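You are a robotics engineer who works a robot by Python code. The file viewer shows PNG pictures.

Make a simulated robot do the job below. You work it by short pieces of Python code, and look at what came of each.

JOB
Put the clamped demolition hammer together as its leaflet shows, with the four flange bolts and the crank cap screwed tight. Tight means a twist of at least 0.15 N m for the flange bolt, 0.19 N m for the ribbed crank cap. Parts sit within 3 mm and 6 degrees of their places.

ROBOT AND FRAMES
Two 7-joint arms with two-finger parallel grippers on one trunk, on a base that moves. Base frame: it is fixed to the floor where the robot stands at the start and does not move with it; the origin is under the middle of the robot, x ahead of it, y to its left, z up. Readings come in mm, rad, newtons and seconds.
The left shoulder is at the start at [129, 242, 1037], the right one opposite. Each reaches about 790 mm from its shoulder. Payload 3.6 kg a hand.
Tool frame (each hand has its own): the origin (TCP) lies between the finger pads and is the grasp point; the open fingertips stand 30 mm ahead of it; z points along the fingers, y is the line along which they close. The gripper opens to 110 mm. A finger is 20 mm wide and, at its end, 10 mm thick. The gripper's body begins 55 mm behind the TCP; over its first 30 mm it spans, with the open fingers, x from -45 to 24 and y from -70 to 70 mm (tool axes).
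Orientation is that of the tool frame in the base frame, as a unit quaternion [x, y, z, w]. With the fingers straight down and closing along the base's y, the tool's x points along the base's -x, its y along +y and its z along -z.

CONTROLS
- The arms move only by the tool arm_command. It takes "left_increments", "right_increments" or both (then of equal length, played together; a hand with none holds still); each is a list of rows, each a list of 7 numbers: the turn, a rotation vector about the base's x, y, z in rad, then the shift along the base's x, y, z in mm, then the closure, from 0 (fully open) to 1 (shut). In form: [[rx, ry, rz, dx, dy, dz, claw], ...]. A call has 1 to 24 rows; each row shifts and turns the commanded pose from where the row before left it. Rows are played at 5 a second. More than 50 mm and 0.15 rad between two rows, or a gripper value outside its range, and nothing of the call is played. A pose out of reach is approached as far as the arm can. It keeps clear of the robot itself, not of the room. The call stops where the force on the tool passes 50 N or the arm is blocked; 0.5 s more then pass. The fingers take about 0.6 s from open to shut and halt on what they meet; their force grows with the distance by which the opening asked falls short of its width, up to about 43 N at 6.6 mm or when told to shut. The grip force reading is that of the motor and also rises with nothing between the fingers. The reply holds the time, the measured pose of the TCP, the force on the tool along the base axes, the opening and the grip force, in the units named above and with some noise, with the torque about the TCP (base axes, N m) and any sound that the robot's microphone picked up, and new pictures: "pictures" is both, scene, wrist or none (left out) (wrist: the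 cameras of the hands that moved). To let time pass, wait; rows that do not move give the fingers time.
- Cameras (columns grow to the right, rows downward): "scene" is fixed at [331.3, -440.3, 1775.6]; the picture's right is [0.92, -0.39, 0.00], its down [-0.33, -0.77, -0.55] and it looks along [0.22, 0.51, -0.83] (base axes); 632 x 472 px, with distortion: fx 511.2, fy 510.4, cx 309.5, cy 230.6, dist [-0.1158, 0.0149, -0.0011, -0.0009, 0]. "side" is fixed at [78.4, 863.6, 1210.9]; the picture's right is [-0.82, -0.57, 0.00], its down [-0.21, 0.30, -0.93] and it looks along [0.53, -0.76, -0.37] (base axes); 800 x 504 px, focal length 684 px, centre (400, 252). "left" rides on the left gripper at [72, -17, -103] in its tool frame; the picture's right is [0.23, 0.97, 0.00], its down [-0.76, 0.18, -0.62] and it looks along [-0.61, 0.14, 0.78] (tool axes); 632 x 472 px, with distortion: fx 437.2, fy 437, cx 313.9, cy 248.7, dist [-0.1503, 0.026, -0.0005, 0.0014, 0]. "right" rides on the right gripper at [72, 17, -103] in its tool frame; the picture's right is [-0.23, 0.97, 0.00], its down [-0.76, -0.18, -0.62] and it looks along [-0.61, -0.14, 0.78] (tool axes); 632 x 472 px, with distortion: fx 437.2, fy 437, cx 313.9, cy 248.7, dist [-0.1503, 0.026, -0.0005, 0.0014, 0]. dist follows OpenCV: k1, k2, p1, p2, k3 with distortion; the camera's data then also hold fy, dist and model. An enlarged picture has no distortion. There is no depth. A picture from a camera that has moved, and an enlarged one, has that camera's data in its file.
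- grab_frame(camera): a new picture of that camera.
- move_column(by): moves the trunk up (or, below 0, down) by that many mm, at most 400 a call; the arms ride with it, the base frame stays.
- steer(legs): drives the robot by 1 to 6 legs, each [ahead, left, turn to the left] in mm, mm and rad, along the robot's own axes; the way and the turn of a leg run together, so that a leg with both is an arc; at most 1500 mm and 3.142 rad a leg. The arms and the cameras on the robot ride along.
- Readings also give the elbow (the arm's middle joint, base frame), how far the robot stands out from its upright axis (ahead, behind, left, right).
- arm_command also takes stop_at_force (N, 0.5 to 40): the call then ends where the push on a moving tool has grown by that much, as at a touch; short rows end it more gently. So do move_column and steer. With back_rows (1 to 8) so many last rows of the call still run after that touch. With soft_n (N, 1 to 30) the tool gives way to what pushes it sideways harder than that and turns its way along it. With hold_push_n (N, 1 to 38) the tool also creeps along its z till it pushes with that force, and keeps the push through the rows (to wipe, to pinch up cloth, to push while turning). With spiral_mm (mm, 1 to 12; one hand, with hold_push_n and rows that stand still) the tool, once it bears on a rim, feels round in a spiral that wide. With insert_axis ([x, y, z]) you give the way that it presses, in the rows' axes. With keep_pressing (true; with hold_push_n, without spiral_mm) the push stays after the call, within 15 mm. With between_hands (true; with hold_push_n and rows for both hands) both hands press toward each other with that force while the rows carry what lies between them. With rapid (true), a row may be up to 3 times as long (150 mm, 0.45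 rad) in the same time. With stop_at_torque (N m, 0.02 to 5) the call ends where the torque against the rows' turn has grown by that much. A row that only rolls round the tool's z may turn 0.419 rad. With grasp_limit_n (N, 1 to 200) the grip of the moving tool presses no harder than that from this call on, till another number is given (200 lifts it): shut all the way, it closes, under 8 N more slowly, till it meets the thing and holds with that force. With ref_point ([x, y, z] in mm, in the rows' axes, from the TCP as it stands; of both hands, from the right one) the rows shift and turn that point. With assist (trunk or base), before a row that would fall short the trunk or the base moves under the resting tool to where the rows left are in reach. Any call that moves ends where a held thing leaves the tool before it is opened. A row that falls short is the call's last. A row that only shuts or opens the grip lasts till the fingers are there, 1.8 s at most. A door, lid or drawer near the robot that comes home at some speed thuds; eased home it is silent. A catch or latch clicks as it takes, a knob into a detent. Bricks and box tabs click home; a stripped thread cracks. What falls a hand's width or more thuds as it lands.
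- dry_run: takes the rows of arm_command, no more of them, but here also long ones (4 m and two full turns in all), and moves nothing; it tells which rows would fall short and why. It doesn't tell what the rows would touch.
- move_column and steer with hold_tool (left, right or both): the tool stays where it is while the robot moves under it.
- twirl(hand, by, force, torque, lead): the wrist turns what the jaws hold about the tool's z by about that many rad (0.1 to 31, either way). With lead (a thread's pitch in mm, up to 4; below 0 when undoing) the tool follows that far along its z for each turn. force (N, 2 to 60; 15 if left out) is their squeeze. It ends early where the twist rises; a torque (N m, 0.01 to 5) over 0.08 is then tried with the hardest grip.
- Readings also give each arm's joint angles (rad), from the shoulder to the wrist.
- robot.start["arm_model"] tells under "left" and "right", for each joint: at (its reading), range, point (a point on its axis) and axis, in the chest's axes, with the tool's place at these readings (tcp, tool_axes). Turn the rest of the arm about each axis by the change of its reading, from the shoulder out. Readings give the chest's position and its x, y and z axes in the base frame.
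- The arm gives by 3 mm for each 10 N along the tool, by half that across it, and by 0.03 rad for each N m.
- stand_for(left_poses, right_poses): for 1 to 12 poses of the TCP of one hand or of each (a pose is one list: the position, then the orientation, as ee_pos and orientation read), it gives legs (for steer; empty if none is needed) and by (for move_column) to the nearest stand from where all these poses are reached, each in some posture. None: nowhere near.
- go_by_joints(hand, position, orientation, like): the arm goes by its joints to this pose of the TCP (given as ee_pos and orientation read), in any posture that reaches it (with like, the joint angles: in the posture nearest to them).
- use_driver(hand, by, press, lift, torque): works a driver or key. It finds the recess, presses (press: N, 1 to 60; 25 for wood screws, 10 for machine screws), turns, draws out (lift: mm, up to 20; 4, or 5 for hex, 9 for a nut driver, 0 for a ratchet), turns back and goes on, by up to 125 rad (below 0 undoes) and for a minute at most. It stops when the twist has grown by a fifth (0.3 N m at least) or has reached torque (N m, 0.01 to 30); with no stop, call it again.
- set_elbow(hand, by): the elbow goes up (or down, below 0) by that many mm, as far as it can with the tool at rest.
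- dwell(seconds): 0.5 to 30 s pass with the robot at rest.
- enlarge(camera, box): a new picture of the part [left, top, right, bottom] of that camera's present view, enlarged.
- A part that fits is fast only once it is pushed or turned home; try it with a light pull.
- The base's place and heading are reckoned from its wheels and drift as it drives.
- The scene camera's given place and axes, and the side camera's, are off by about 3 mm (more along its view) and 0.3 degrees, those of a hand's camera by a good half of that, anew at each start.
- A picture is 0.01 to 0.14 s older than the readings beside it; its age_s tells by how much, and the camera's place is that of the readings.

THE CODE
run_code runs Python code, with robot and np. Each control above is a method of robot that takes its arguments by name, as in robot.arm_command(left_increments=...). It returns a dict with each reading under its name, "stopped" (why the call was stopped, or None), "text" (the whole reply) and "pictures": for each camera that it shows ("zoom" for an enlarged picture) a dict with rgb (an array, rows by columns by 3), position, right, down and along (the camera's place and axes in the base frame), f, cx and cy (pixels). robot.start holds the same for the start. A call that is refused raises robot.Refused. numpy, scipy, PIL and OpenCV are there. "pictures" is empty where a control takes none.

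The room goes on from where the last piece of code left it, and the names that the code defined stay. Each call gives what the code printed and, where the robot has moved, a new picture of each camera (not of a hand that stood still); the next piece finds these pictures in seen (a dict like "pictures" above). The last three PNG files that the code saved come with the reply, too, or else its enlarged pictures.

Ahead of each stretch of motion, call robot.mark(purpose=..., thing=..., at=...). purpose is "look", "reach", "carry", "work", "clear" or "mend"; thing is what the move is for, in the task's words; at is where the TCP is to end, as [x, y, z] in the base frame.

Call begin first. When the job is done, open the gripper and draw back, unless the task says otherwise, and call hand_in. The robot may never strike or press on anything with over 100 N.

Request:
begin()

```text
The code runs in /workdir/runs/start0.
t: 0.0
left_ee_pos: [394.4, 440.1, 1151.7]
left_orientation: [0.001, 1.0, 0.0, 0.0]
left_wrist_force: [-0.2, 0.7, 0.0]
left_ft_torque: [-0.02, 0.03, -0.02]
left_opening: 109.8
left_finger_force: 0.1
left_joint angles: [2.435, -0.274, 1.187, 1.651, -0.166, 2.644, 0.415]
left_elbow: [384.1, 184.6, 1209.0]
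right_ee_pos: [347.5, -4.8, 1117.1]
right_orientation: [0.0, 1.0, -0.001, 0.0]
right_wrist_force: [-0.9, 0.2, -0.4]
right_ft_torque: [-0.03, 0.02, 0.0]
right_opening: 110.0
right_finger_force: 0.1
right_joint angles: [2.616, 0.243, -1.4, 1.791, -1.513, 2.11, -2.196]
right_elbow: [353.8, -289.4, 1251.1]
trunk travel left (down, up): [-156.0, 607.0]
robot x, y, heading: [0.5, -3.2, -0.003]
stands out: [466.0, 277.0, 510.0, 344.0]
chest position: [110.0, 0.6, 1044.3]
chest axes: [[0.9523, 0.0, -0.3051], [0.0, 1.0, -0.0001], [0.3051, 0.0001, 0.9523]]
at 0 s; pictures: scene, right, left, side
```

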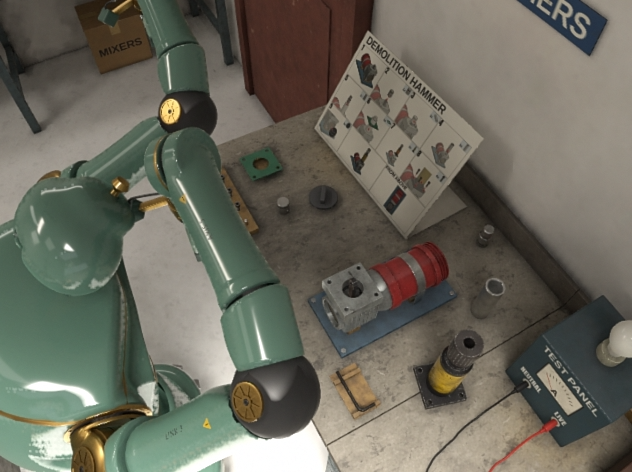

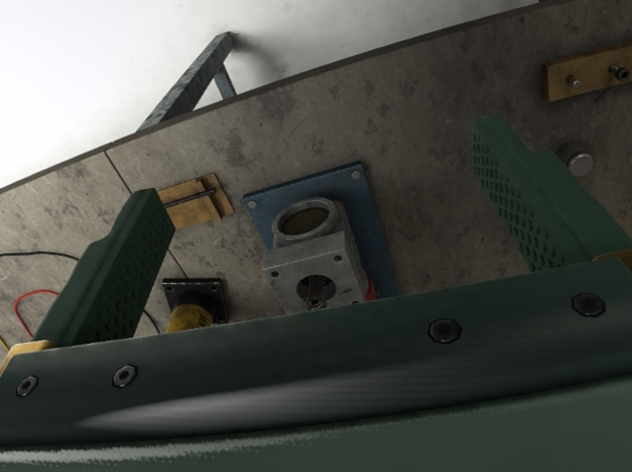

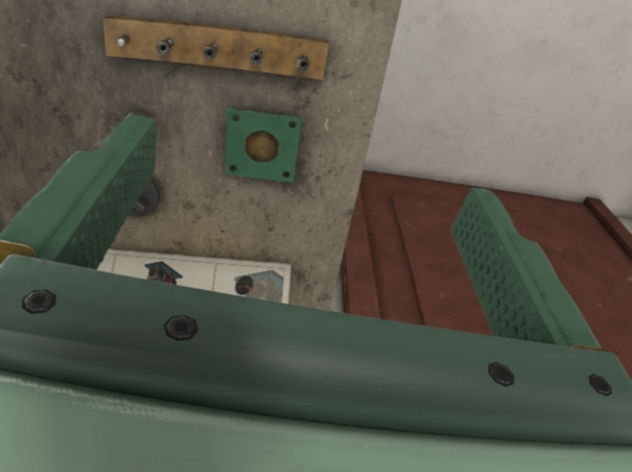

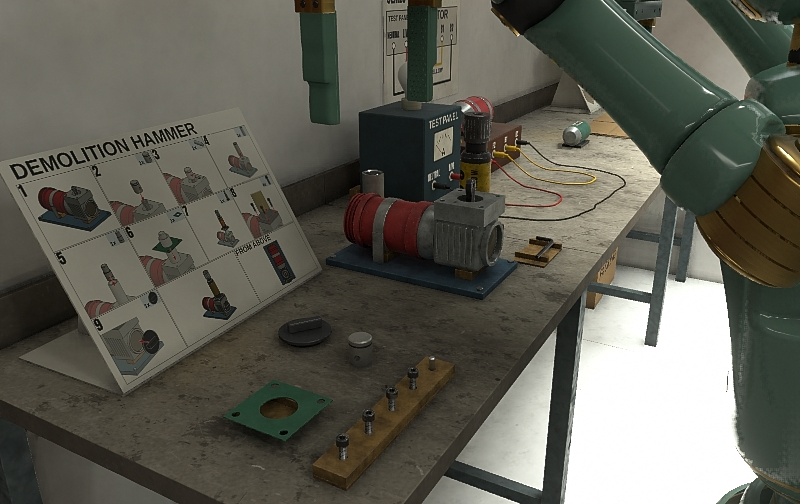

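```python
from PIL import Image
import cv2
def save(a,n): Image.fromarray(a).save(n)
r=robot.enlarge(camera='side',box=[0,140,170,290]); save(r['pictures']['zoom']['rgb'],'a.png')
print(r['pictures']['zoom']['rgb'].shape, r['pictures']['zoom'].keys())
r=robot.enlarge(camera='side',box=[130,110,300,260]); save(r['pictures']['zoom']['rgb'],'b.png')
r=robot.enlarge(camera='side',box=[40,240,240,400]); save(r['pictures']['zoom']['rgb'],'c.png')
print(robot.start.keys())
print(robot.start['arm_model'])
```

```text
(504, 800, 3) dict_keys(['position', 'right', 'down', 'along', 'f', 'cx', 'cy', 'age_s', 'rgb'])
dict_keys(['stopped', 'text', 't', 'left_ee_pos', 'left_orientation', 'left_wrist_force', 'left_ft_torque', 'left_opening', 'left_finger_force', 'left_joint angles', 'left_elbow', 'right_ee_pos', 'right_orientation', 'right_wrist_force', 'right_ft_torque', 'right_opening', 'right_finger_force', 'right_joint angles', 'right_elbow', 'trunk travel left (down, up)', 'robot x, y, heading', 'stands out', 'chest position', 'chest axes', 'pictures', 'arm_model'])
{'left': {'at': [2.43439, -0.27471, 1.18665, 1.65143, -0.16493, 2.64435, 0.41574], 'range': [[-1.15192, 2.96706], [-0.40143, 2.56563], [-2.56563, 2.56563], [0.03491, 2.51327], [-2.86234, 2.86234], [-2.86234, 2.86234], [-3.00197, 3.00197]], 'point': [[19.3, 173.6, 0.1], [19.2, 241.6, 0.1], [77.7, 216.2, 68.6], [210.7, 183.0, 241.2], [212.7, 261.2, 298.0], [179.1, 439.6, 371.3], [195.9, 439.6, 318.9]], 'axis': [[0.0, -1.0, -0.0001], [-0.7605, -0.0001, 0.6493], [-0.6249, 0.2713, -0.732], [-0.7711, -0.3608, 0.5246], [0.1717, -0.9112, -0.3744], [-0.4856, -0.7922, 0.3696], [-0.3051, -0.0001, 0.9523]], 'slides': [False, False, False, False, False, False, False], 'tcp': [237.1, 439.6, 190.4], 'tool_axes': [[-0.9523, -0.0001, -0.3051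], [-0.0001, 1.0, 0.0], [0.3051, 0.0001, -0.9523]]}, 'right': {'at': [2.61555, 0.24295, -1.40045, 1.79158, -1.51303, 2.11098, -2.19597], 'range': [[-1.15192, 2.96706], [-0.40143, 2.56563], [-2.56563, 2.56563], [0.03491, 2.51327], [-2.86234, 2.86234], [-2.86234, 2.86234], [-3.00197, 3.00197]], 'point': [[19.3, -173.8, 0.1], [19.3, -241.8, 0.1], [64.8, -264.3, 78.7], [170.3, -289.0, 270.5], [171.7, -198.9, 305.4], [145.5, -5.8, 324.9], [162.3, -5.8, 272.5]], 'axis': [[0.0, -1.0, -0.0001], [0.8651, 0.0001, -0.5016], [0.4868, -0.2407, 0.8397], [-0.8731, -0.1646, 0.459], [-0.1337, 0.986, 0.0994], [-0.516, 0.5069, -0.6905], [0.3052, 0.0, -0.9523]], 'slides': [False, False, False, False, False, False, False], 'tcp': [203.5, -5.8, 144.0], 'tool_axes': [[-0.9523, 0.0001, -0.3052], [0.0001, 1.0, 0.0001], [0.3052, 0.0, -0.9523]]}}
at 0 s; pictures: a.png, b.png, c.png
```

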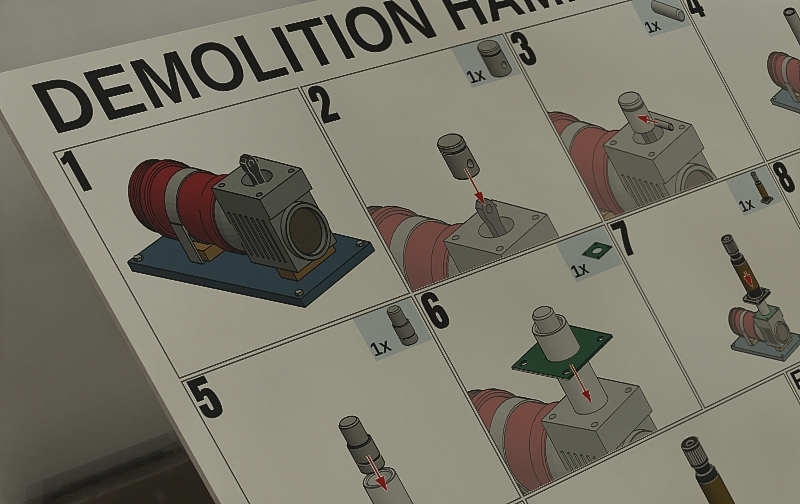

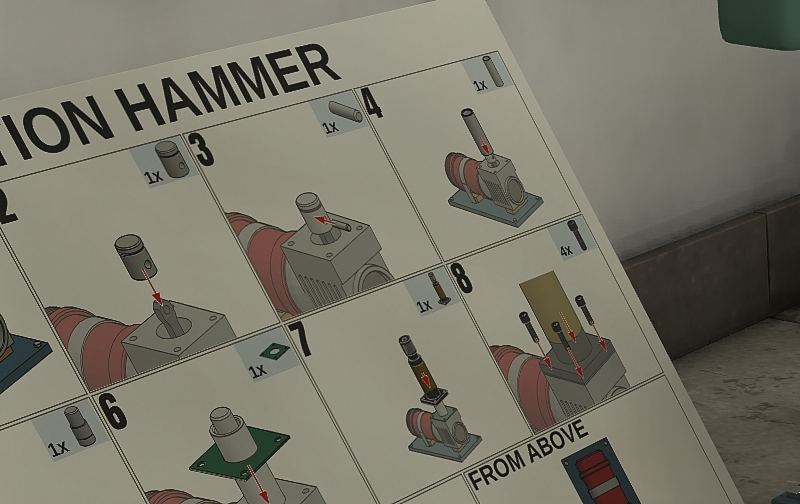

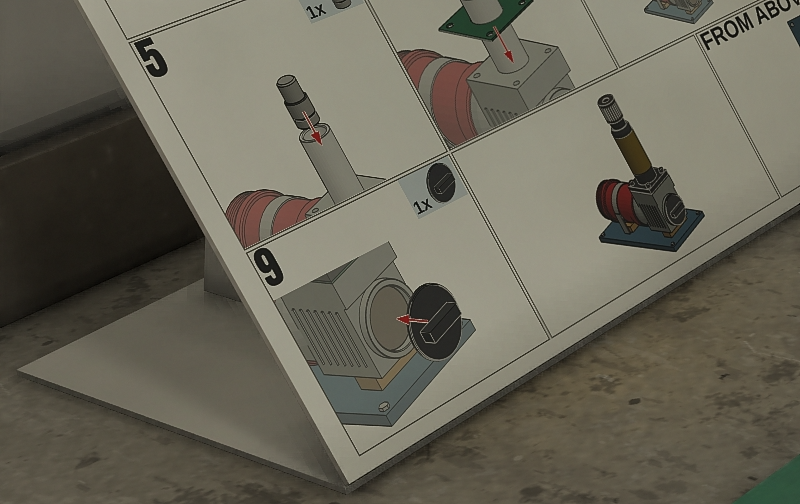

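```python
def zoom(cam,box,n):
    r=robot.enlarge(camera=cam,box=box); p=r['pictures']['zoom']; save(p['rgb'],n); return p
zoom('side',[90,140,220,230],'a.png')
zoom('side',[180,120,300,250],'b.png')
zoom('side',[50,220,180,320],'c.png')
```

```text
at 0 s; pictures: a.png, b.png, c.png
```

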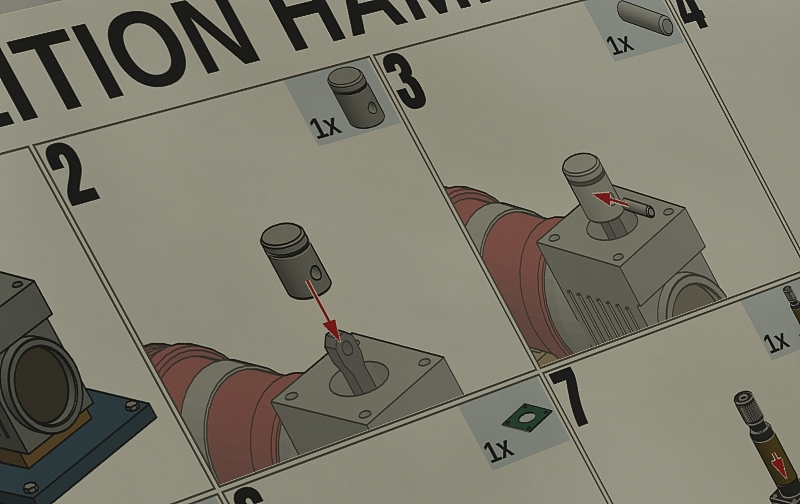

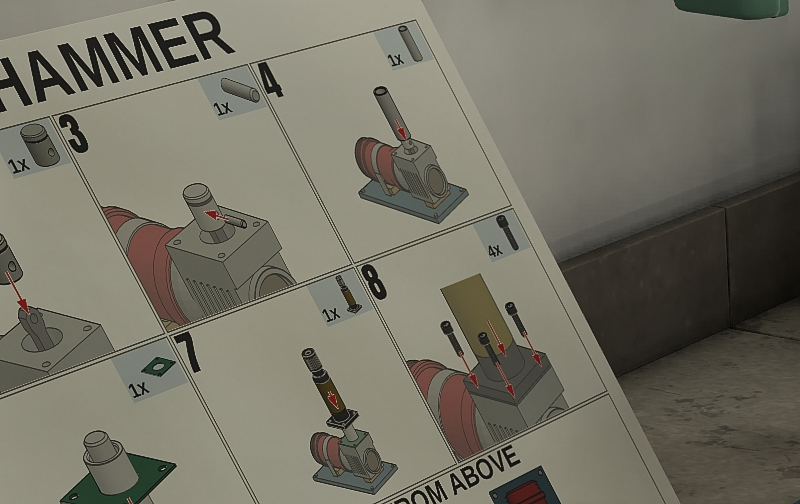

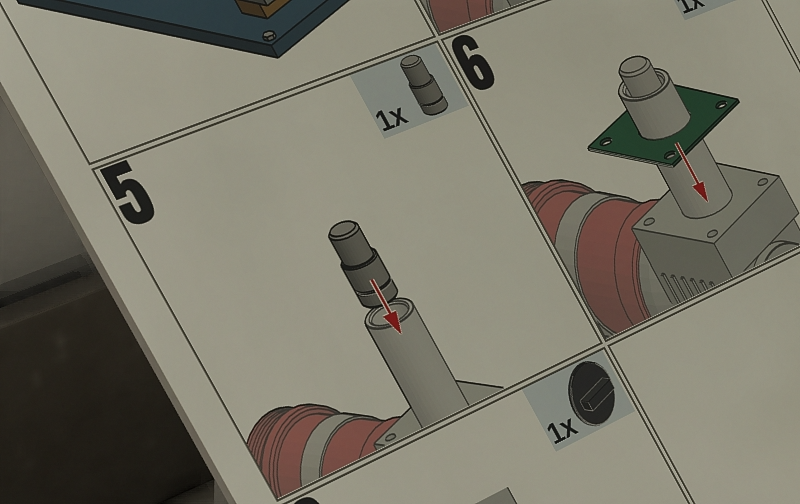

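```python
zoom('side',[400,150,560,290],'a.png')
zoom('side',[210,300,470,500],'b.png')
zoom('side',[220,220,320,310],'c.png')
```

```text
at 0 s; pictures: a.png, b.png, c.png
```

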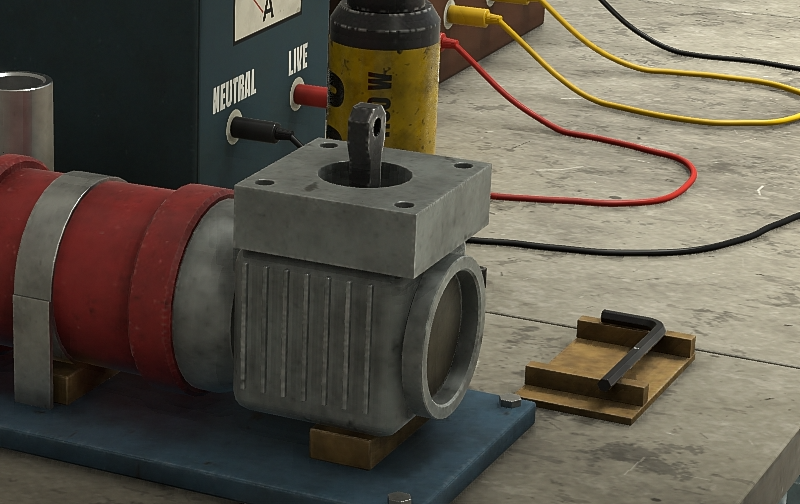

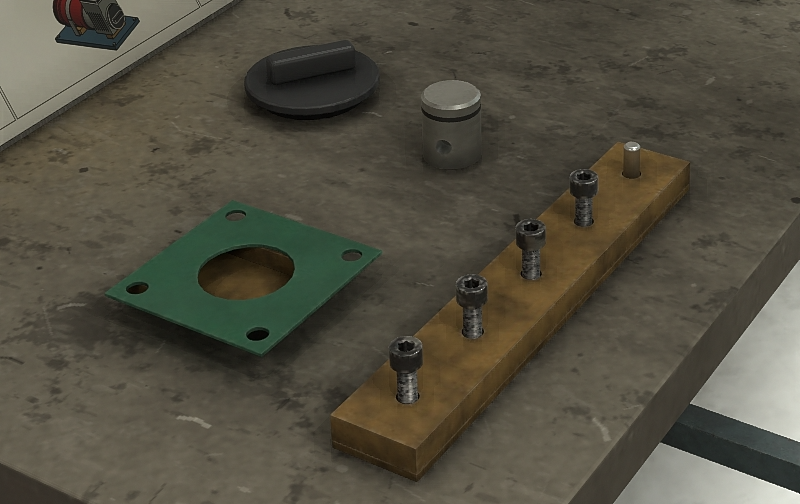

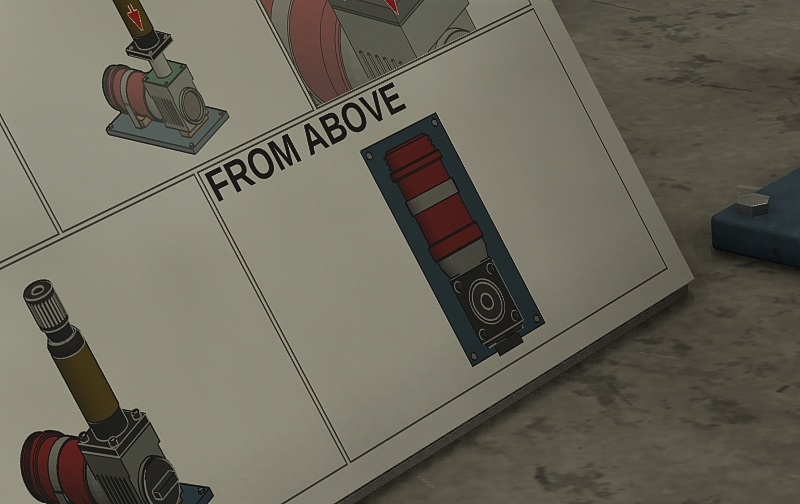

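```python
zoom('scene',[290,230,470,370],'a.png')
zoom('scene',[400,210,540,420],'b.png')
zoom('scene',[210,130,360,250],'c.png')
```

```text
at 0 s; pictures: a.png, b.png, c.png
```

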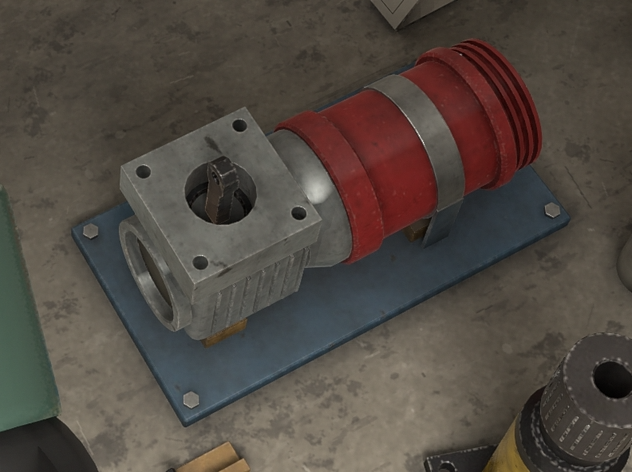

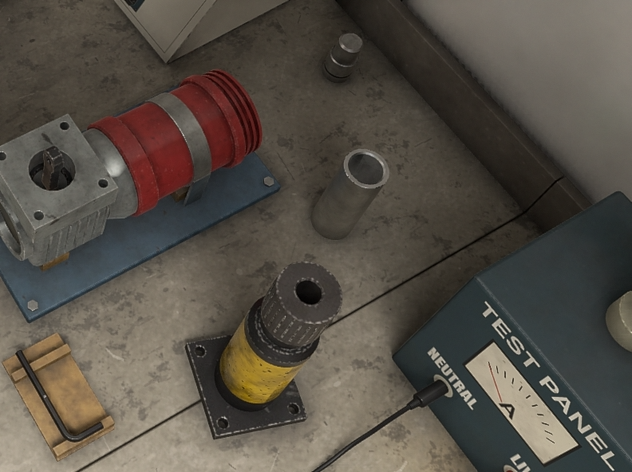

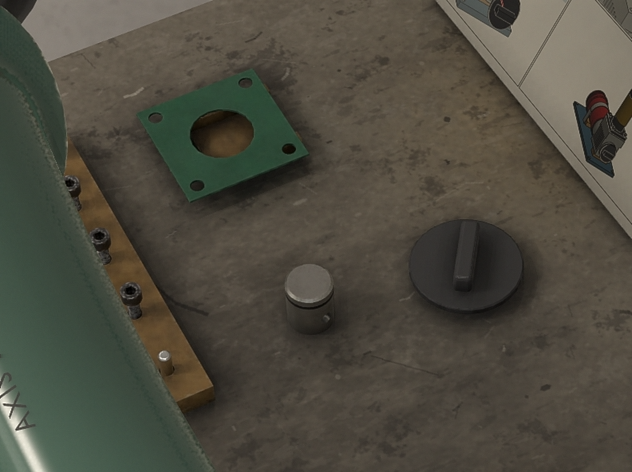

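```python
from scipy.spatial.transform import Rotation as R
from scipy.optimize import least_squares
np.set_printoptions(precision=3,suppress=True,linewidth=150)
Z={}
def zoom(cam,box,n):
    r=robot.enlarge(camera=cam,box=[int(b) for b in box]); p=r['pictures']['zoom']; save(p['rgb'],n+'.png'); Z[n]=p; return p
def ray(p,uv):
    u,v=uv
    fx=p['f']; fy=p.get('fy',fx)
    x=(u-p['cx'])/fx; y=(v-p['cy'])/fy
    if p.get('dist') is not None:
        K=np.array([[fx,0,p['cx']],[0,fy,p['cy']],[0,0,1.]])
        x,y=cv2.undistortPointsIter(np.array([[[u,v]]],float),K,np.array(p['dist'],float),None,None,(3,100,1e-9))[0,0]
    d=np.array(p['right'])*x+np.array(p['down'])*y+np.array(p['along'])
    return np.array(p['position'],float),d/np.linalg.norm(d)
def proj(p,X):
    X=np.asarray(X,float); d=X-np.array(p['position'])
    c=np.stack([d@np.array(p['right']),d@np.array(p['down']),d@np.array(p['along'])],-1)
    x=c[...,0]/c[...,2]; y=c[...,1]/c[...,2]
    if p.get('dist') is not None:
        k1,k2,p1,p2,k3=p['dist']; r2=x*x+y*y; g=1+k1*r2+k2*r2*r2+k3*r2**3
        x,y=x*g+2*p1*x*y+p2*(r2+2*x*x), y*g+p1*(r2+2*y*y)+2*p2*x*y
    return np.stack([p['f']*x+p['cx'],p.get('fy',p['f'])*y+p['cy']],-1)
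def onz(p,uv,z):
    o,d=ray(p,uv); return o+d*(z-o[2])/d[2]
def tri(*obs):
    A=np.zeros((3,3));b=np.zeros(3);rs=[ray(p,uv) for p,uv in obs]
    for o,d in rs:
        M=np.eye(3)-np.outer(d,d);A+=M;b+=M@o
    X=np.linalg.solve(A,b)
    return X,np.array([np.linalg.norm(np.cross(X-o,d)) for o,d in rs])
S0=robot.start['pictures']
for k,p in S0.items(): print(k,{a:b for a,b in p.items() if a!='rgb'})
zoom('scene',[312,255,392,320],'h_scene')
zoom('side',[425,165,515,230],'h_side')
zoom('right',[250,190,380,320],'h_right')
for k,p in Z.items(): print(k,{a:b for a,b in p.items() if a!='rgb'})
```

```text
scene {'position': array([ 331.3, -440.3, 1775.6]), 'right': array([ 0.919, -0.394,  0.   ]), 'down': array([-0.329, -0.767, -0.551]), 'along': array([ 0.217,  0.507, -0.834]), 'f': 511.2, 'cx': 309.5, 'cy': 230.6, 'fy': 510.4, 'dist': array([-0.116,  0.015, -0.001, -0.001,  0.   ]), 'model': 'radial', 'age_s': 0.044}
right {'position': array([ 274.4,   11.3, 1219.7]), 'right': array([ 0.226,  0.974, -0.001]), 'down': array([ 0.763, -0.176,  0.622]), 'along': array([ 0.606, -0.142, -0.783]), 'f': 437.2, 'cx': 313.9, 'cy': 248.7, 'fy': 437.0, 'dist': array([-0.15 ,  0.026, -0.001,  0.001,  0.   ]), 'model': 'radial', 'age_s': 0.015}
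left {'position': array([ 321.8,  422.4, 1255.1]), 'right': array([-0.226,  0.974,  0.001]), 'down': array([0.763, 0.177, 0.622]), 'along': array([ 0.606,  0.141, -0.783]), 'f': 437.2, 'cx': 313.9, 'cy': 248.7, 'fy': 437.0, 'dist': array([-0.15 ,  0.026, -0.001,  0.001,  0.   ]), 'model': 'radial', 'age_s': 0.029}
side {'position': array([  78.4,  863.6, 1210.9]), 'right': array([-0.821, -0.571,  0.   ]), 'down': array([-0.209,  0.3  , -0.931]), 'along': array([ 0.531, -0.764, -0.366]), 'f': 684.2, 'cx': 400.0, 'cy': 252.0, 'age_s': 0.029}
h_scene {'position': array([ 331.3, -440.3, 1775.6]), 'right': array([ 0.919, -0.394,  0.   ]), 'down': array([-0.329, -0.767, -0.551]), 'along': array([ 0.217,  0.507, -0.834]), 'f': 3669.7, 'cx': 8.7, 'cy': -175.5, 'age_s': 0.044}
h_side {'position': array([  78.4,  863.6, 1210.9]), 'right': array([-0.821, -0.571,  0.   ]), 'down': array([-0.209,  0.3  , -0.931]), 'along': array([ 0.531, -0.764, -0.366]), 'f': 5304.8, 'cx': -142.8, 'cy': 674.6, 'age_s': 0.029}
h_right {'position': array([ 274.4,   11.3, 1219.7]), 'right': array([ 0.226,  0.974, -0.001]), 'down': array([ 0.763, -0.176,  0.622]), 'along': array([ 0.606, -0.142, -0.783]), 'f': 1577.0, 'cx': 312.2, 'cy': 213.0, 'age_s': 0.015}
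at 0 s; pictures: h_scene.png, h_side.png, h_right.png
```

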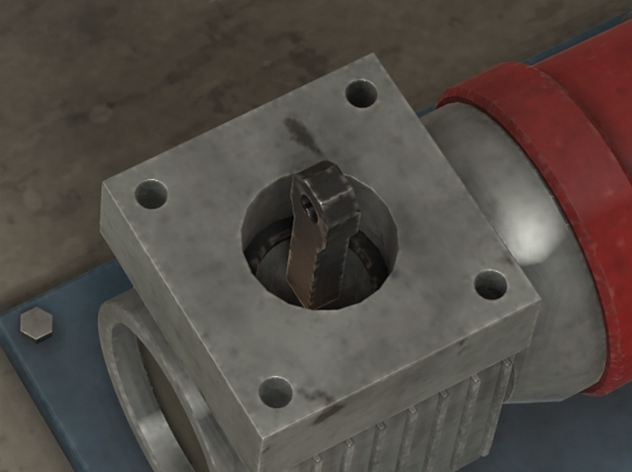

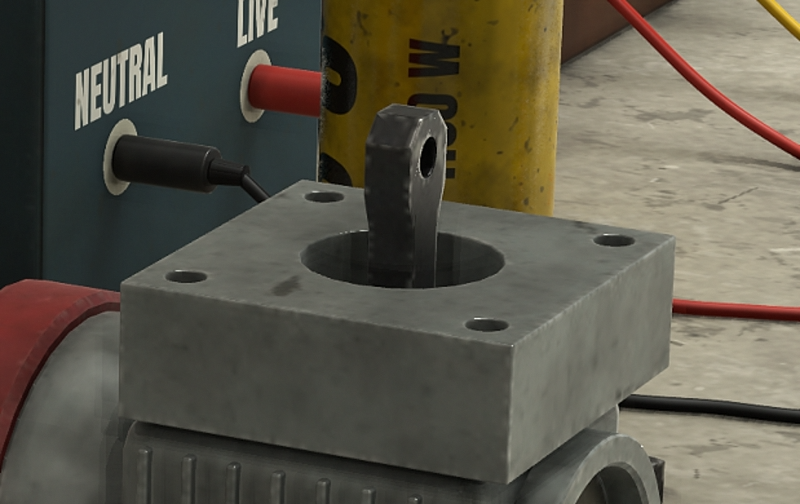

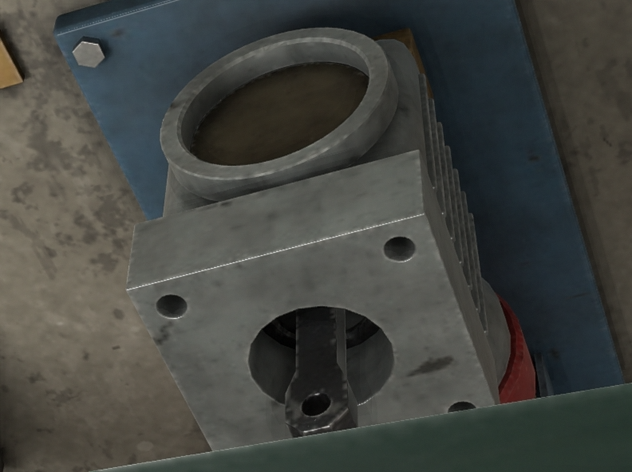

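```python
print(repr(S0['scene']['right'].tolist()))
a,b,c=Z['h_scene'],Z['h_side'],Z['h_right']
H={}
H['NL']=tri((a,(151,193)),(b,(486,324.5)),(c,(399,247.5)))
H['NR']=tri((a,(275,391.5)),(b,(614,240)),(c,(171,305.5)))
H['FL']=tri((a,(361,92.5)),(b,(186,276)))
H['FR']=tri((a,(490,284)),(b,(324,197)))
H['NL2']=tri((a,(151,193)),(b,(486,324.5)))
H['NR2']=tri((a,(275,391.5)),(b,(614,240)))
H['eye']=tri((a,(309,207)),(b,(428,158)),(c,(316,404)))
H['eye2']=tri((a,(309,207)),(b,(428,158)))
H['cNL']=tri((a,(103,182)),(b,(512,346)),(c,(424,214)))
H['cNR']=tri((a,(262,440)),(b,(675,236)),(c,(127,290)))
H['cFL']=tri((a,(373,53)),(b,(120,282)))
H['cFR']=tri((a,(541,298)),(b,(304,180)))
for k,v in H.items(): print(k,v)
zoom('scene',[255,175,350,230],'p_scene')
zoom('side',[325,315,455,400],'p_side')
zoom('right',[520,40,632,190],'p_right')
```

```text
[0.9192, -0.3938, 0.0]
NL (array([547.89 , -28.638, 890.984]), array([1.741, 0.896, 1.744]))
NR (array([553.762, -94.774, 891.113]), array([1.545, 0.812, 1.446]))
FL (array([614.589, -23.674, 891.671]), array([0.971, 0.971]))
FR (array([620.432, -89.549, 891.516]), array([0.96, 0.96]))
NL2 (array([548.563, -29.242, 891.833]), array([0.946, 0.946]))
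NR2 (array([554.277, -95.205, 891.87 ]), array([0.91, 0.91]))
eye (array([579.137, -59.121, 913.012]), array([1.608, 0.945, 1.391]))
eye2 (array([579.594, -59.673, 913.785]), array([1.022, 1.022]))
cNL (array([537.59 , -20.09 , 890.815]), array([1.511, 0.878, 1.434]))
cNR (array([ 545.137, -105.384,  890.863]), array([1.238, 0.865, 1.176]))
cFL (array([623.625, -13.378, 891.27 ]), array([0.656, 0.656]))
cFR (array([630.849, -98.637, 891.484]), array([1.128, 1.128]))
at 0 s; pictures: p_scene.png, p_side.png, p_right.png
```

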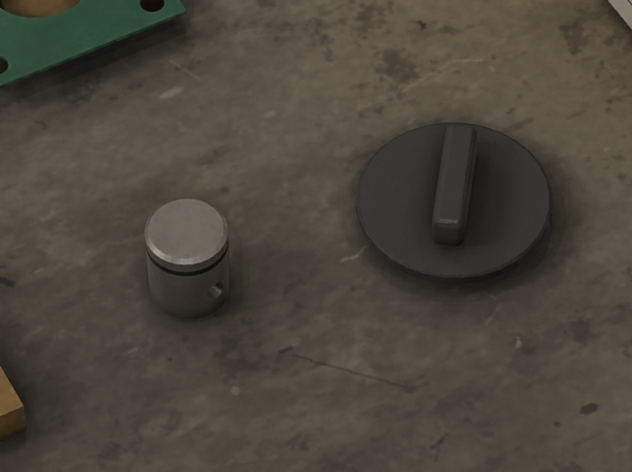

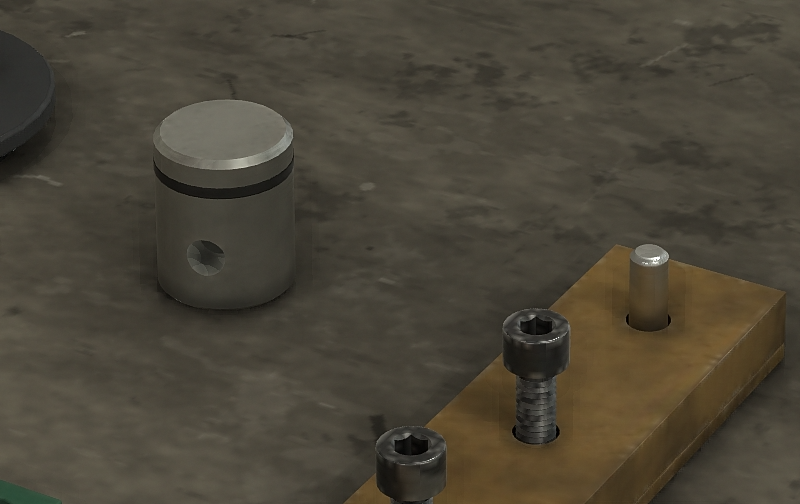

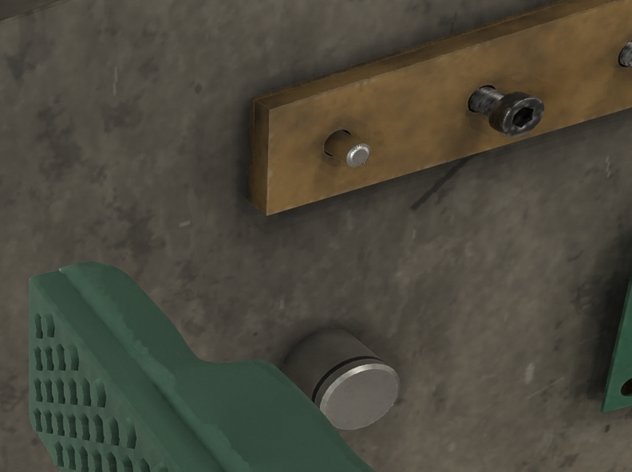

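```python
zoom('left',[90,0,340,190],'g_left')
zoom('side',[210,355,470,495],'g_side')
zoom('scene',[215,140,305,245],'g_scene')
```

```text
at 0 s; pictures: g_left.png, g_side.png, g_scene.png
```

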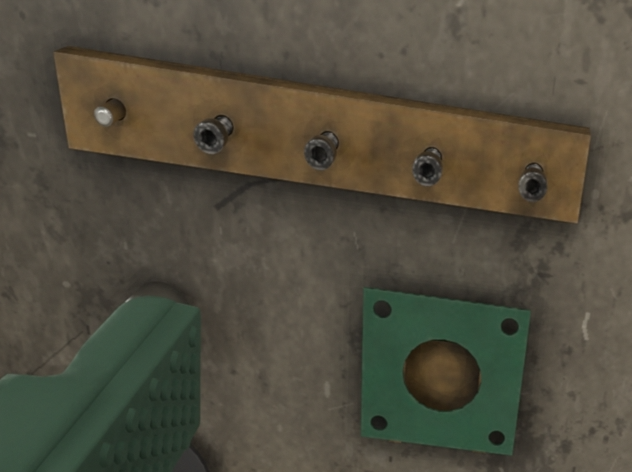

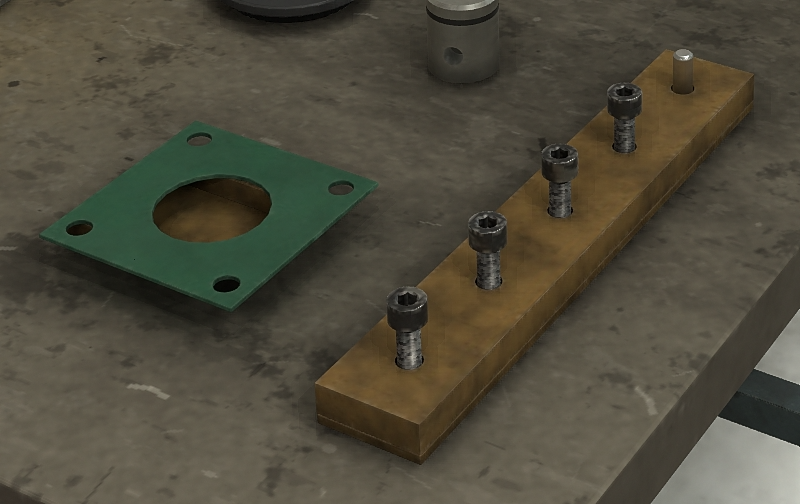

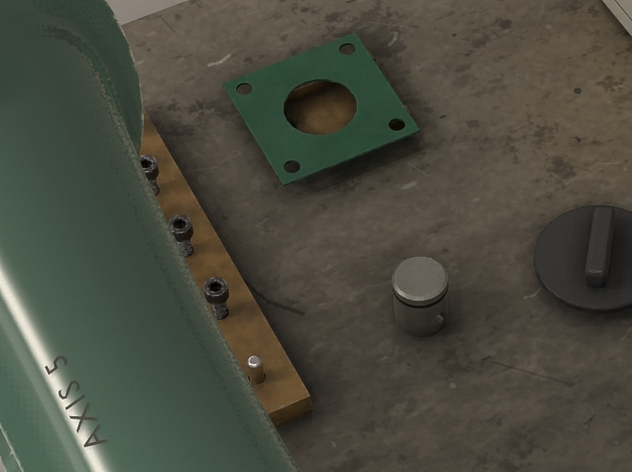

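```python
zoom('scene',[440,215,540,325],'c_scene')
zoom('scene',[400,320,500,415],'b_scene')
zoom('scene',[320,355,390,425],'k_scene')
```

```text
at 0 s; pictures: c_scene.png, b_scene.png, k_scene.png
```

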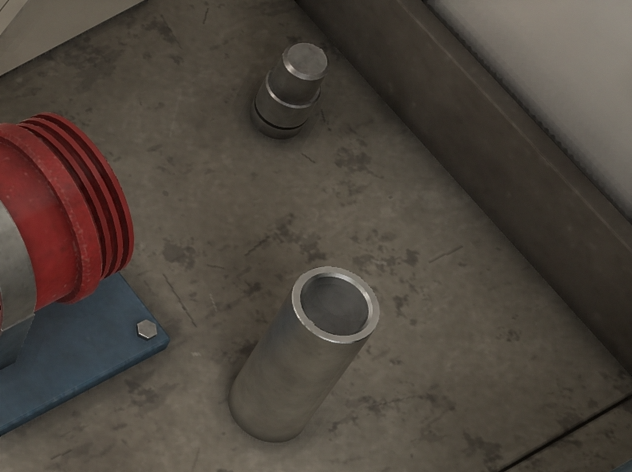

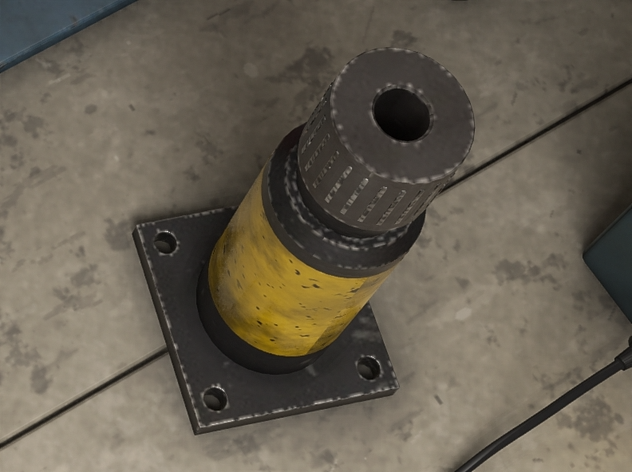

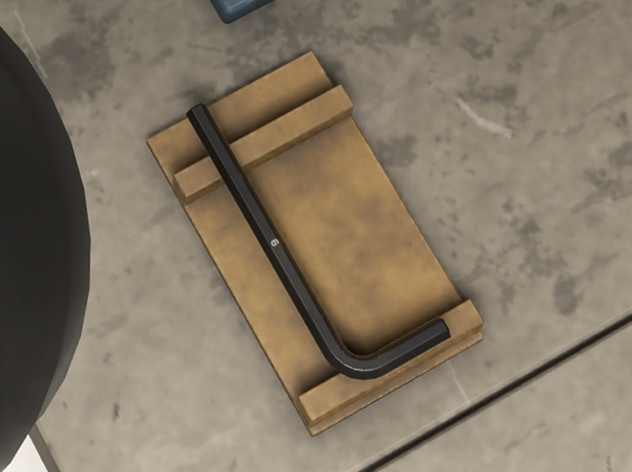

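```python
zoom('side',[330,100,510,215],'c_side')
zoom('side',[500,220,590,280],'k_side')
zoom('right',[140,160,260,340],'k_right')
```

```text
at 0 s; pictures: c_side.png, k_side.png, k_right.png
```

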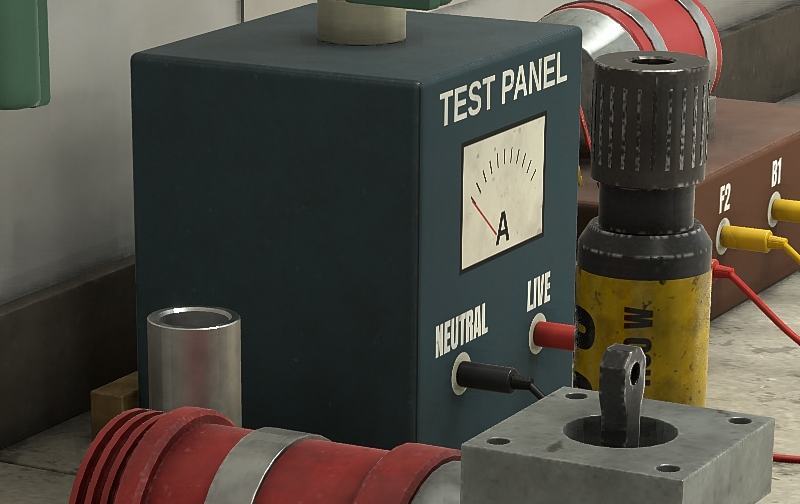

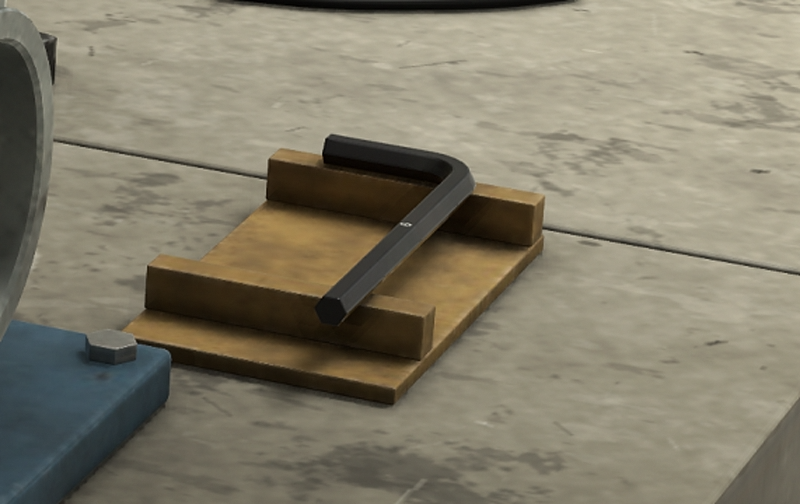

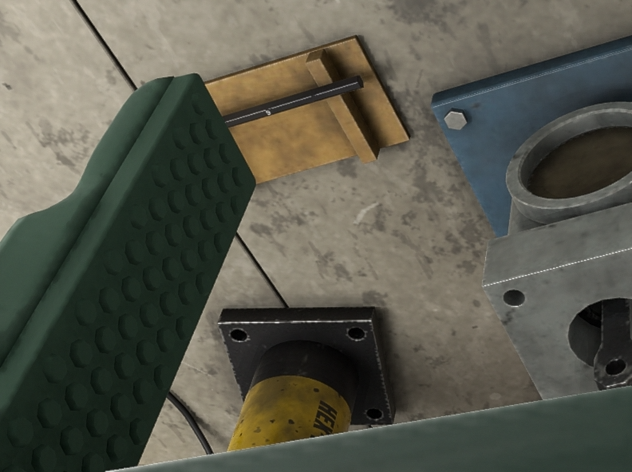

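```python
OB={
'NL':[('h_scene',(151,193)),('h_side',(486,324.5)),('h_right',(399,247.5))],
'NR':[('h_scene',(275,391.5)),('h_side',(614,240)),('h_right',(171,305.5))],
'FL':[('h_scene',(361,92.5)),('h_side',(186,276))],
'FR':[('h_scene',(490,284)),('h_side',(324,197))],
'eye':[('h_scene',(309,207)),('h_side',(428,158)),('h_right',(316,404))],
'cNL':[('h_scene',(103,182)),('h_side',(512,346)),('h_right',(424,214))],
'cNR':[('h_scene',(262,440)),('h_side',(675,236)),('h_right',(127,290))],
'cFL':[('h_scene',(373,53)),('h_side',(120,282))],
'cFR':[('h_scene',(541,298)),('h_side',(304,180))],
'piston_top':[('p_scene',(187,229)),('p_side',(223.5,129.5)),('p_right',(362,400))],
'pin_top':[('g_scene',(254,360)),('p_side',(649,251)),('p_right',(358.5,155.5)),('g_left',(103,115))],
'b1':[('g_scene',(216.5,286)),('p_side',(536.5,323)),('p_right',(523,116)),('g_left',(208,137))],
'b2':[('g_scene',(180.5,224)),('g_side',(560,153)),('g_left',(318.5,154))],
'b3':[('g_side',(487,221.5)),('g_left',(427,171))],
'b4':[('g_side',(407,297)),('g_left',(533,187))],
'g1':[('g_scene',(244,89.5)),('g_side',(227,285)),('g_left',(509.5,326))],
'g2':[('g_scene',(347,48.5)),('g_side',(79,228)),('g_left',(496.5,438))],
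'g3':[('g_scene',(397,124)),('g_side',(199.5,138.5)),('g_left',(378.5,423))],
'g4':[('g_scene',(292,166)),('g_side',(342,188)),('g_left',(382,309))],
'rack1':[('g_scene',(311,396)),('p_side',(618,244)),('p_right',(267,215)),('g_left',(69,148))],
'cyl_top':[('c_scene',(336,304)),('c_side',(194,318))],
'bar_top':[('b_scene',(402,113)),('c_side',(652,60))],
'key6':[('k_scene',(274,243)),('k_side',(405,224)),('k_right',(268,112))],
'key_tip':[('k_scene',(196,109)),('k_side',(330,309)),('k_right',(361,81))],
'key_short':[('k_scene',(446,330)),('k_side',(326,150))],
'bh1':[('b_scene',(165,242)),('k_right',(356,334))],
'bh2':[('b_scene',(214,398)),('k_right',(238,334))],
'kb1':[('k_scene',(147,141)),('k_side',(395,391)),('k_right',(358,37))],
}
for k,o in OB.items():
    print(k,*tri(*[(Z[n],uv) for n,uv in o]))
def camof(n): return n.split('_')[-1]
def adj(p,x):
    q=dict(p); Rm=R.from_rotvec(x[3:]).as_matrix()
    q['position']=np.array(p['position'])+x[:3]
    for k in('right','down','along'): q[k]=Rm@np.array(p[k])
    return q
cams=['scene','side','left','right']
keys=list(OB)
X0=np.array([tri(*[(Z[n],uv) for n,uv in OB[k]])[0] for k in keys])
def res(v):
    C={c:v[6*i:6*i+6] for i,c in enumerate(cams)}; X=v[24:].reshape(-1,3); r=[]
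    for k,x in zip(keys,X):
        for n,uv in OB[k]:
            r+=list((proj(adj(Z[n],C[camof(n)]),x)-uv)/1.0)
    for c in cams:
        s=(2,0.0035) if c in('scene','side') else (1.2,0.003)
        r+=list(C[c][:3]/s[0])+list(C[c][3:]/s[1])
    return np.array(r)
sol=least_squares(res,np.r_[np.zeros(24),X0.ravel()],loss='soft_l1',x_scale='jac')
CA={c:sol.x[6*i:6*i+6] for i,c in enumerate(cams)}
P={k:x for k,x in zip(keys,sol.x[24:].reshape(-1,3))}
print(CA); print(np.sqrt(np.mean(sol.fun**2)))
for k in P: print(k,P[k])
```

```text
NL [547.89  -28.638 890.984] [1.741 0.896 1.744]
NR [553.762 -94.774 891.113] [1.545 0.812 1.446]
FL [614.589 -23.674 891.671] [0.971 0.971]
FR [620.432 -89.549 891.516] [0.96 0.96]
eye [579.137 -59.121 913.012] [1.608 0.945 1.391]
cNL [537.59  -20.09  890.815] [1.511 0.878 1.434]
cNR [ 545.137 -105.384  890.863] [1.238 0.865 1.176]
cFL [623.625 -13.378 891.27 ] [0.656 0.656]
cFR [630.849 -98.637 891.484] [1.128 1.128]
piston_top [559.97  260.241 791.274] [2.33  0.825 2.42 ]
pin_top [460.562 246.427 787.197] [2.108 1.308 2.189 0.976]
b1 [456.522 294.262 795.404] [2.568 1.388 2.791 1.001]
b2 [453.275 341.92  795.172] [1.38  1.487 1.534]
b3 [447.448 391.528 797.692] [0.846 0.846]
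b4 [443.116 439.329 798.198] [0.966 0.966]
g1 [522.056 441.801 770.406] [0.979 1.458 1.675]
g2 [588.431 447.702 770.722] [0.775 1.362 1.565]
g3 [594.173 381.385 771.037] [0.793 1.364 1.355]
g4 [527.834 375.689 771.069] [1.04  1.591 1.372]
rack1 [482.794 224.211 771.2  ] [2.182 1.397 2.386 1.06 ]
cyl_top [ 856.496 -163.077  870.333] [1.017 1.017]
bar_top [ 690.164 -267.819  985.044] [0.906 0.906]
key6 [ 512.149 -211.819  775.732] [1.034 0.663 1.251]
key_tip [ 507.933 -164.532  772.808] [1.424 0.926 1.615]
key_short [ 549.351 -254.665  772.312] [0.427 0.427]
bh1 [ 665.484 -228.76   765.145] [0.633 0.633]
bh2 [ 650.866 -293.665  765.105] [0.957 0.957]
kb1 [ 492.316 -163.353  758.66 ] [1.472 1.188 1.787]
{'scene': array([-1.087, -1.034, -2.535,  0.002,  0.   ,  0.001]), 'side': array([-0.7  ,  1.41 ,  0.017, -0.001, -0.   , -0.   ]), 'left': array([ 0.032, -0.586, -0.146, -0.004,  0.003,  0.003]), 'right': array([ 0.619,  0.476,  0.868, -0.001, -0.001, -0.003])}
0.5377960665076754
NL [546.809 -28.699 892.466]
NR [552.541 -94.652 892.658]
FL [612.753 -22.889 892.379]
FR [618.574 -88.728 892.326]
eye [577.85  -59.127 914.498]
cNL [536.507 -20.164 892.228]
cNR [ 543.879 -105.272  892.403]
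cFL [621.845 -12.511 892.037]
cFR [628.944 -97.807 892.281]
piston_top [559.365 260.005 792.212]
pin_top [460.121 245.726 788.408]
b1 [455.948 293.576 796.599]
b2 [451.712 341.571 796.093]
b3 [447.519 389.933 796.29 ]
b4 [443.103 437.898 796.688]
g1 [520.235 441.58  771.212]
g2 [586.435 447.641 771.515]
g3 [592.183 381.376 771.967]
g4 [525.994 375.492 771.914]
rack1 [481.915 223.657 772.49 ]
cyl_top [ 854.002 -161.676  871.323]
bar_top [ 688.086 -266.788  985.992]
key6 [ 510.978 -211.321  777.537]
key_tip [ 506.779 -164.308  774.626]
key_short [ 547.607 -253.482  773.655]
bh1 [ 661.797 -228.189  770.611]
bh2 [ 647.473 -292.607  770.377]
kb1 [ 491.087 -163.53   760.502]
at 0 s; pictures: none, as the robot has not moved
```

```python
def A(n):
    return adj(Z[n],CA[camof(n)])
def mmpp(n,X):
    p=A(n); return (np.asarray(X)-p['position'])@p['along']/p['f']
print('piston d',142*mmpp('p_side',P['piston_top']), 84*mmpp('p_scene',P['piston_top']))
print('pin d',39*mmpp('p_side',P['pin_top']))
print('bolt head d',68*mmpp('p_side',P['b1']),'shank',40*mmpp('p_side',P['b1']))
print('cyl d',94*mmpp('c_side',P['cyl_top']),87*mmpp('c_scene',P['cyl_top']))
print('bar top d',118*mmpp('c_side',P['bar_top']),'body',136*mmpp('c_side',P['bar_top']),'neck',95*mmpp('c_side',P['bar_top']))
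print('bore d',204*mmpp('h_side',P['eye']))
print('eye hole d',42*mmpp('h_side',P['eye']))
def zat(n,uv,xy):
    o,d=ray(A(n),uv); t=((np.array(xy[:2])-o[:2])@d[:2])/(d[:2]@d[:2]); X=o+t*d; return X, np.linalg.norm(X[:2]-xy[:2])
pt=P['piston_top']; cs=A('p_side')['position']; u=(cs-pt)[:2]; u/=np.linalg.norm(u)
print('piston base front',zat('p_side',(226,309),pt[:2]+u*15.3))
print('piston hole',zat('p_side',(205.5,257),pt[:2]+u*14.5))
print('ring',zat('p_side',(224,193),pt[:2]+u*15.3))
print('pin rack',zat('p_side',(648,320),P['pin_top']))
print('bolt rack',zat('p_side',(536,432),P['b1']))
print('rack corner',tri((A('g_side'),(419,424)),(A('g_left'),(591,133))), )
rc=tri((A('g_side'),(419,424)),(A('g_left'),(591,133)))[0]
print('rack bottom',zat('g_side',(420,463),rc), zat('g_side',(420,453),rc))
print('key tray bottom',zat('k_side',(395,404),P['kb1']))
def circ(c,r,n=(0,0,1),N=72):
    n=np.array(n,float); n/=np.linalg.norm(n); a=np.cross(n,[0.3,0.5,0.81]); a/=np.linalg.norm(a); b=np.cross(n,a)
    t=np.linspace(0,2*np.pi,N); return np.array(c)+r*(np.outer(np.cos(t),a)+np.outer(np.sin(t),b))
def over(p,curves,name,sc=1):
    im=np.ascontiguousarray(p['rgb'].copy())
    if sc!=1: im=cv2.resize(im,None,fx=sc,fy=sc,interpolation=cv2.INTER_CUBIC)
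    for i,c in enumerate(curves):
        uv=(proj(p,np.atleast_2d(c))+0.5)*sc-0.5
        col=[(255,0,0),(0,255,0),(0,200,255),(255,255,0),(255,0,255)][i%5]
        if len(uv)==1: cv2.drawMarker(im,tuple(int(round(x)) for x in uv[0]),col,cv2.MARKER_CROSS,9,1)
        else: cv2.polylines(im,[np.round(uv*16).astype(np.int32)],False,col,1,cv2.LINE_AA,4)
    save(im,name+'.png')
zoom('side',[265,300,345,360],'cap_side')
zoom('side',[470,205,530,285],'m_side')
zoom('scene',[465,215,505,255],'s_scene')
```

```text
piston d 30.49884274920765 30.2711281971054
pin d 7.988207335332412
bolt head d 13.22748568831901 shank 7.7808739343053
cyl d 41.42282215497516 41.14045653782244
bar top d 50.04792461887905 body 57.68235379803009 neck 40.29282066774161
bore d 41.55131735188325
eye hole d 8.554682984211258
piston base front (array([550.086, 272.174, 757.017]), np.float64(0.3195599649075222))
piston hole (array([553.78 , 274.125, 769.476]), np.float64(4.424725853096499))
ring (array([549.964, 272.077, 785.278]), np.float64(0.1639594004985549))
pin rack (array([460.147, 245.742, 772.205]), np.float64(0.03088045760585721))
bolt rack (array([455.947, 293.576, 771.988]), np.float64(0.0016804338723154072))
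rack corner (array([420.534, 460.094, 772.374]), array([0.473, 0.473]))
rack bottom (array([420.966, 460.46 , 757.527]), np.float64(0.5666179269661813)) (array([420.883, 460.39 , 761.394]), np.float64(0.4583562349125898))
key tray bottom (array([ 490.807, -163.643,  757.641]), np.float64(0.30107723290088517))
at 0 s; pictures: cap_side.png, m_side.png, s_scene.png
```

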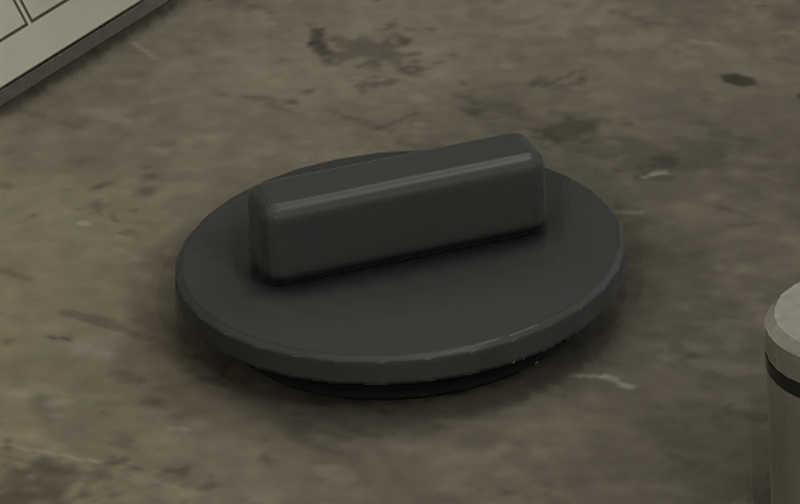

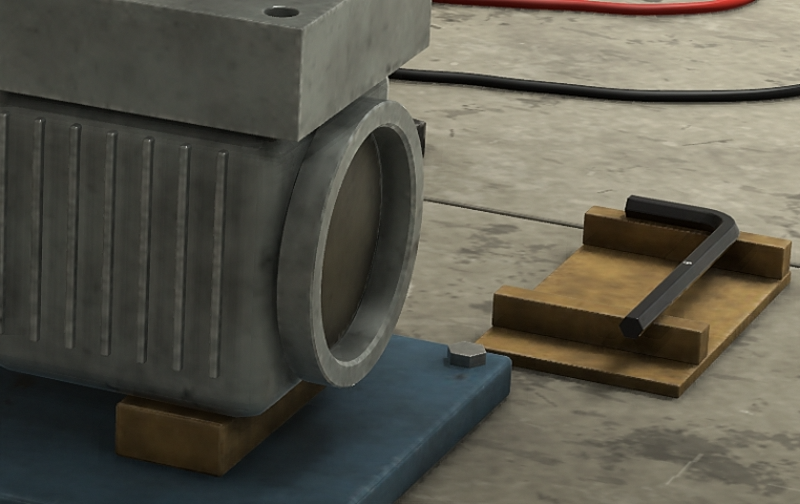

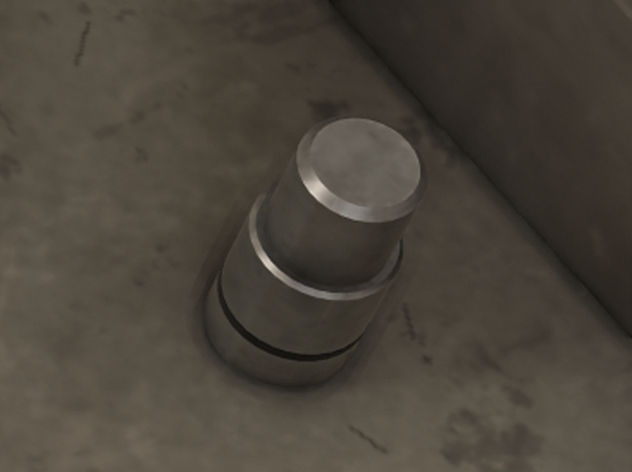

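```python
import time
zoom('side',[270,0,470,130],'f_side')
zoom('side',[500,200,800,504],'base_side')
zoom('scene',[60,0,260,150],'f_scene')
print([m for m in dir(robot) if not m.startswith('_')])
```

```text
['Refused', 'start']
at 0 s; pictures: f_side.png, base_side.png, f_scene.png
```

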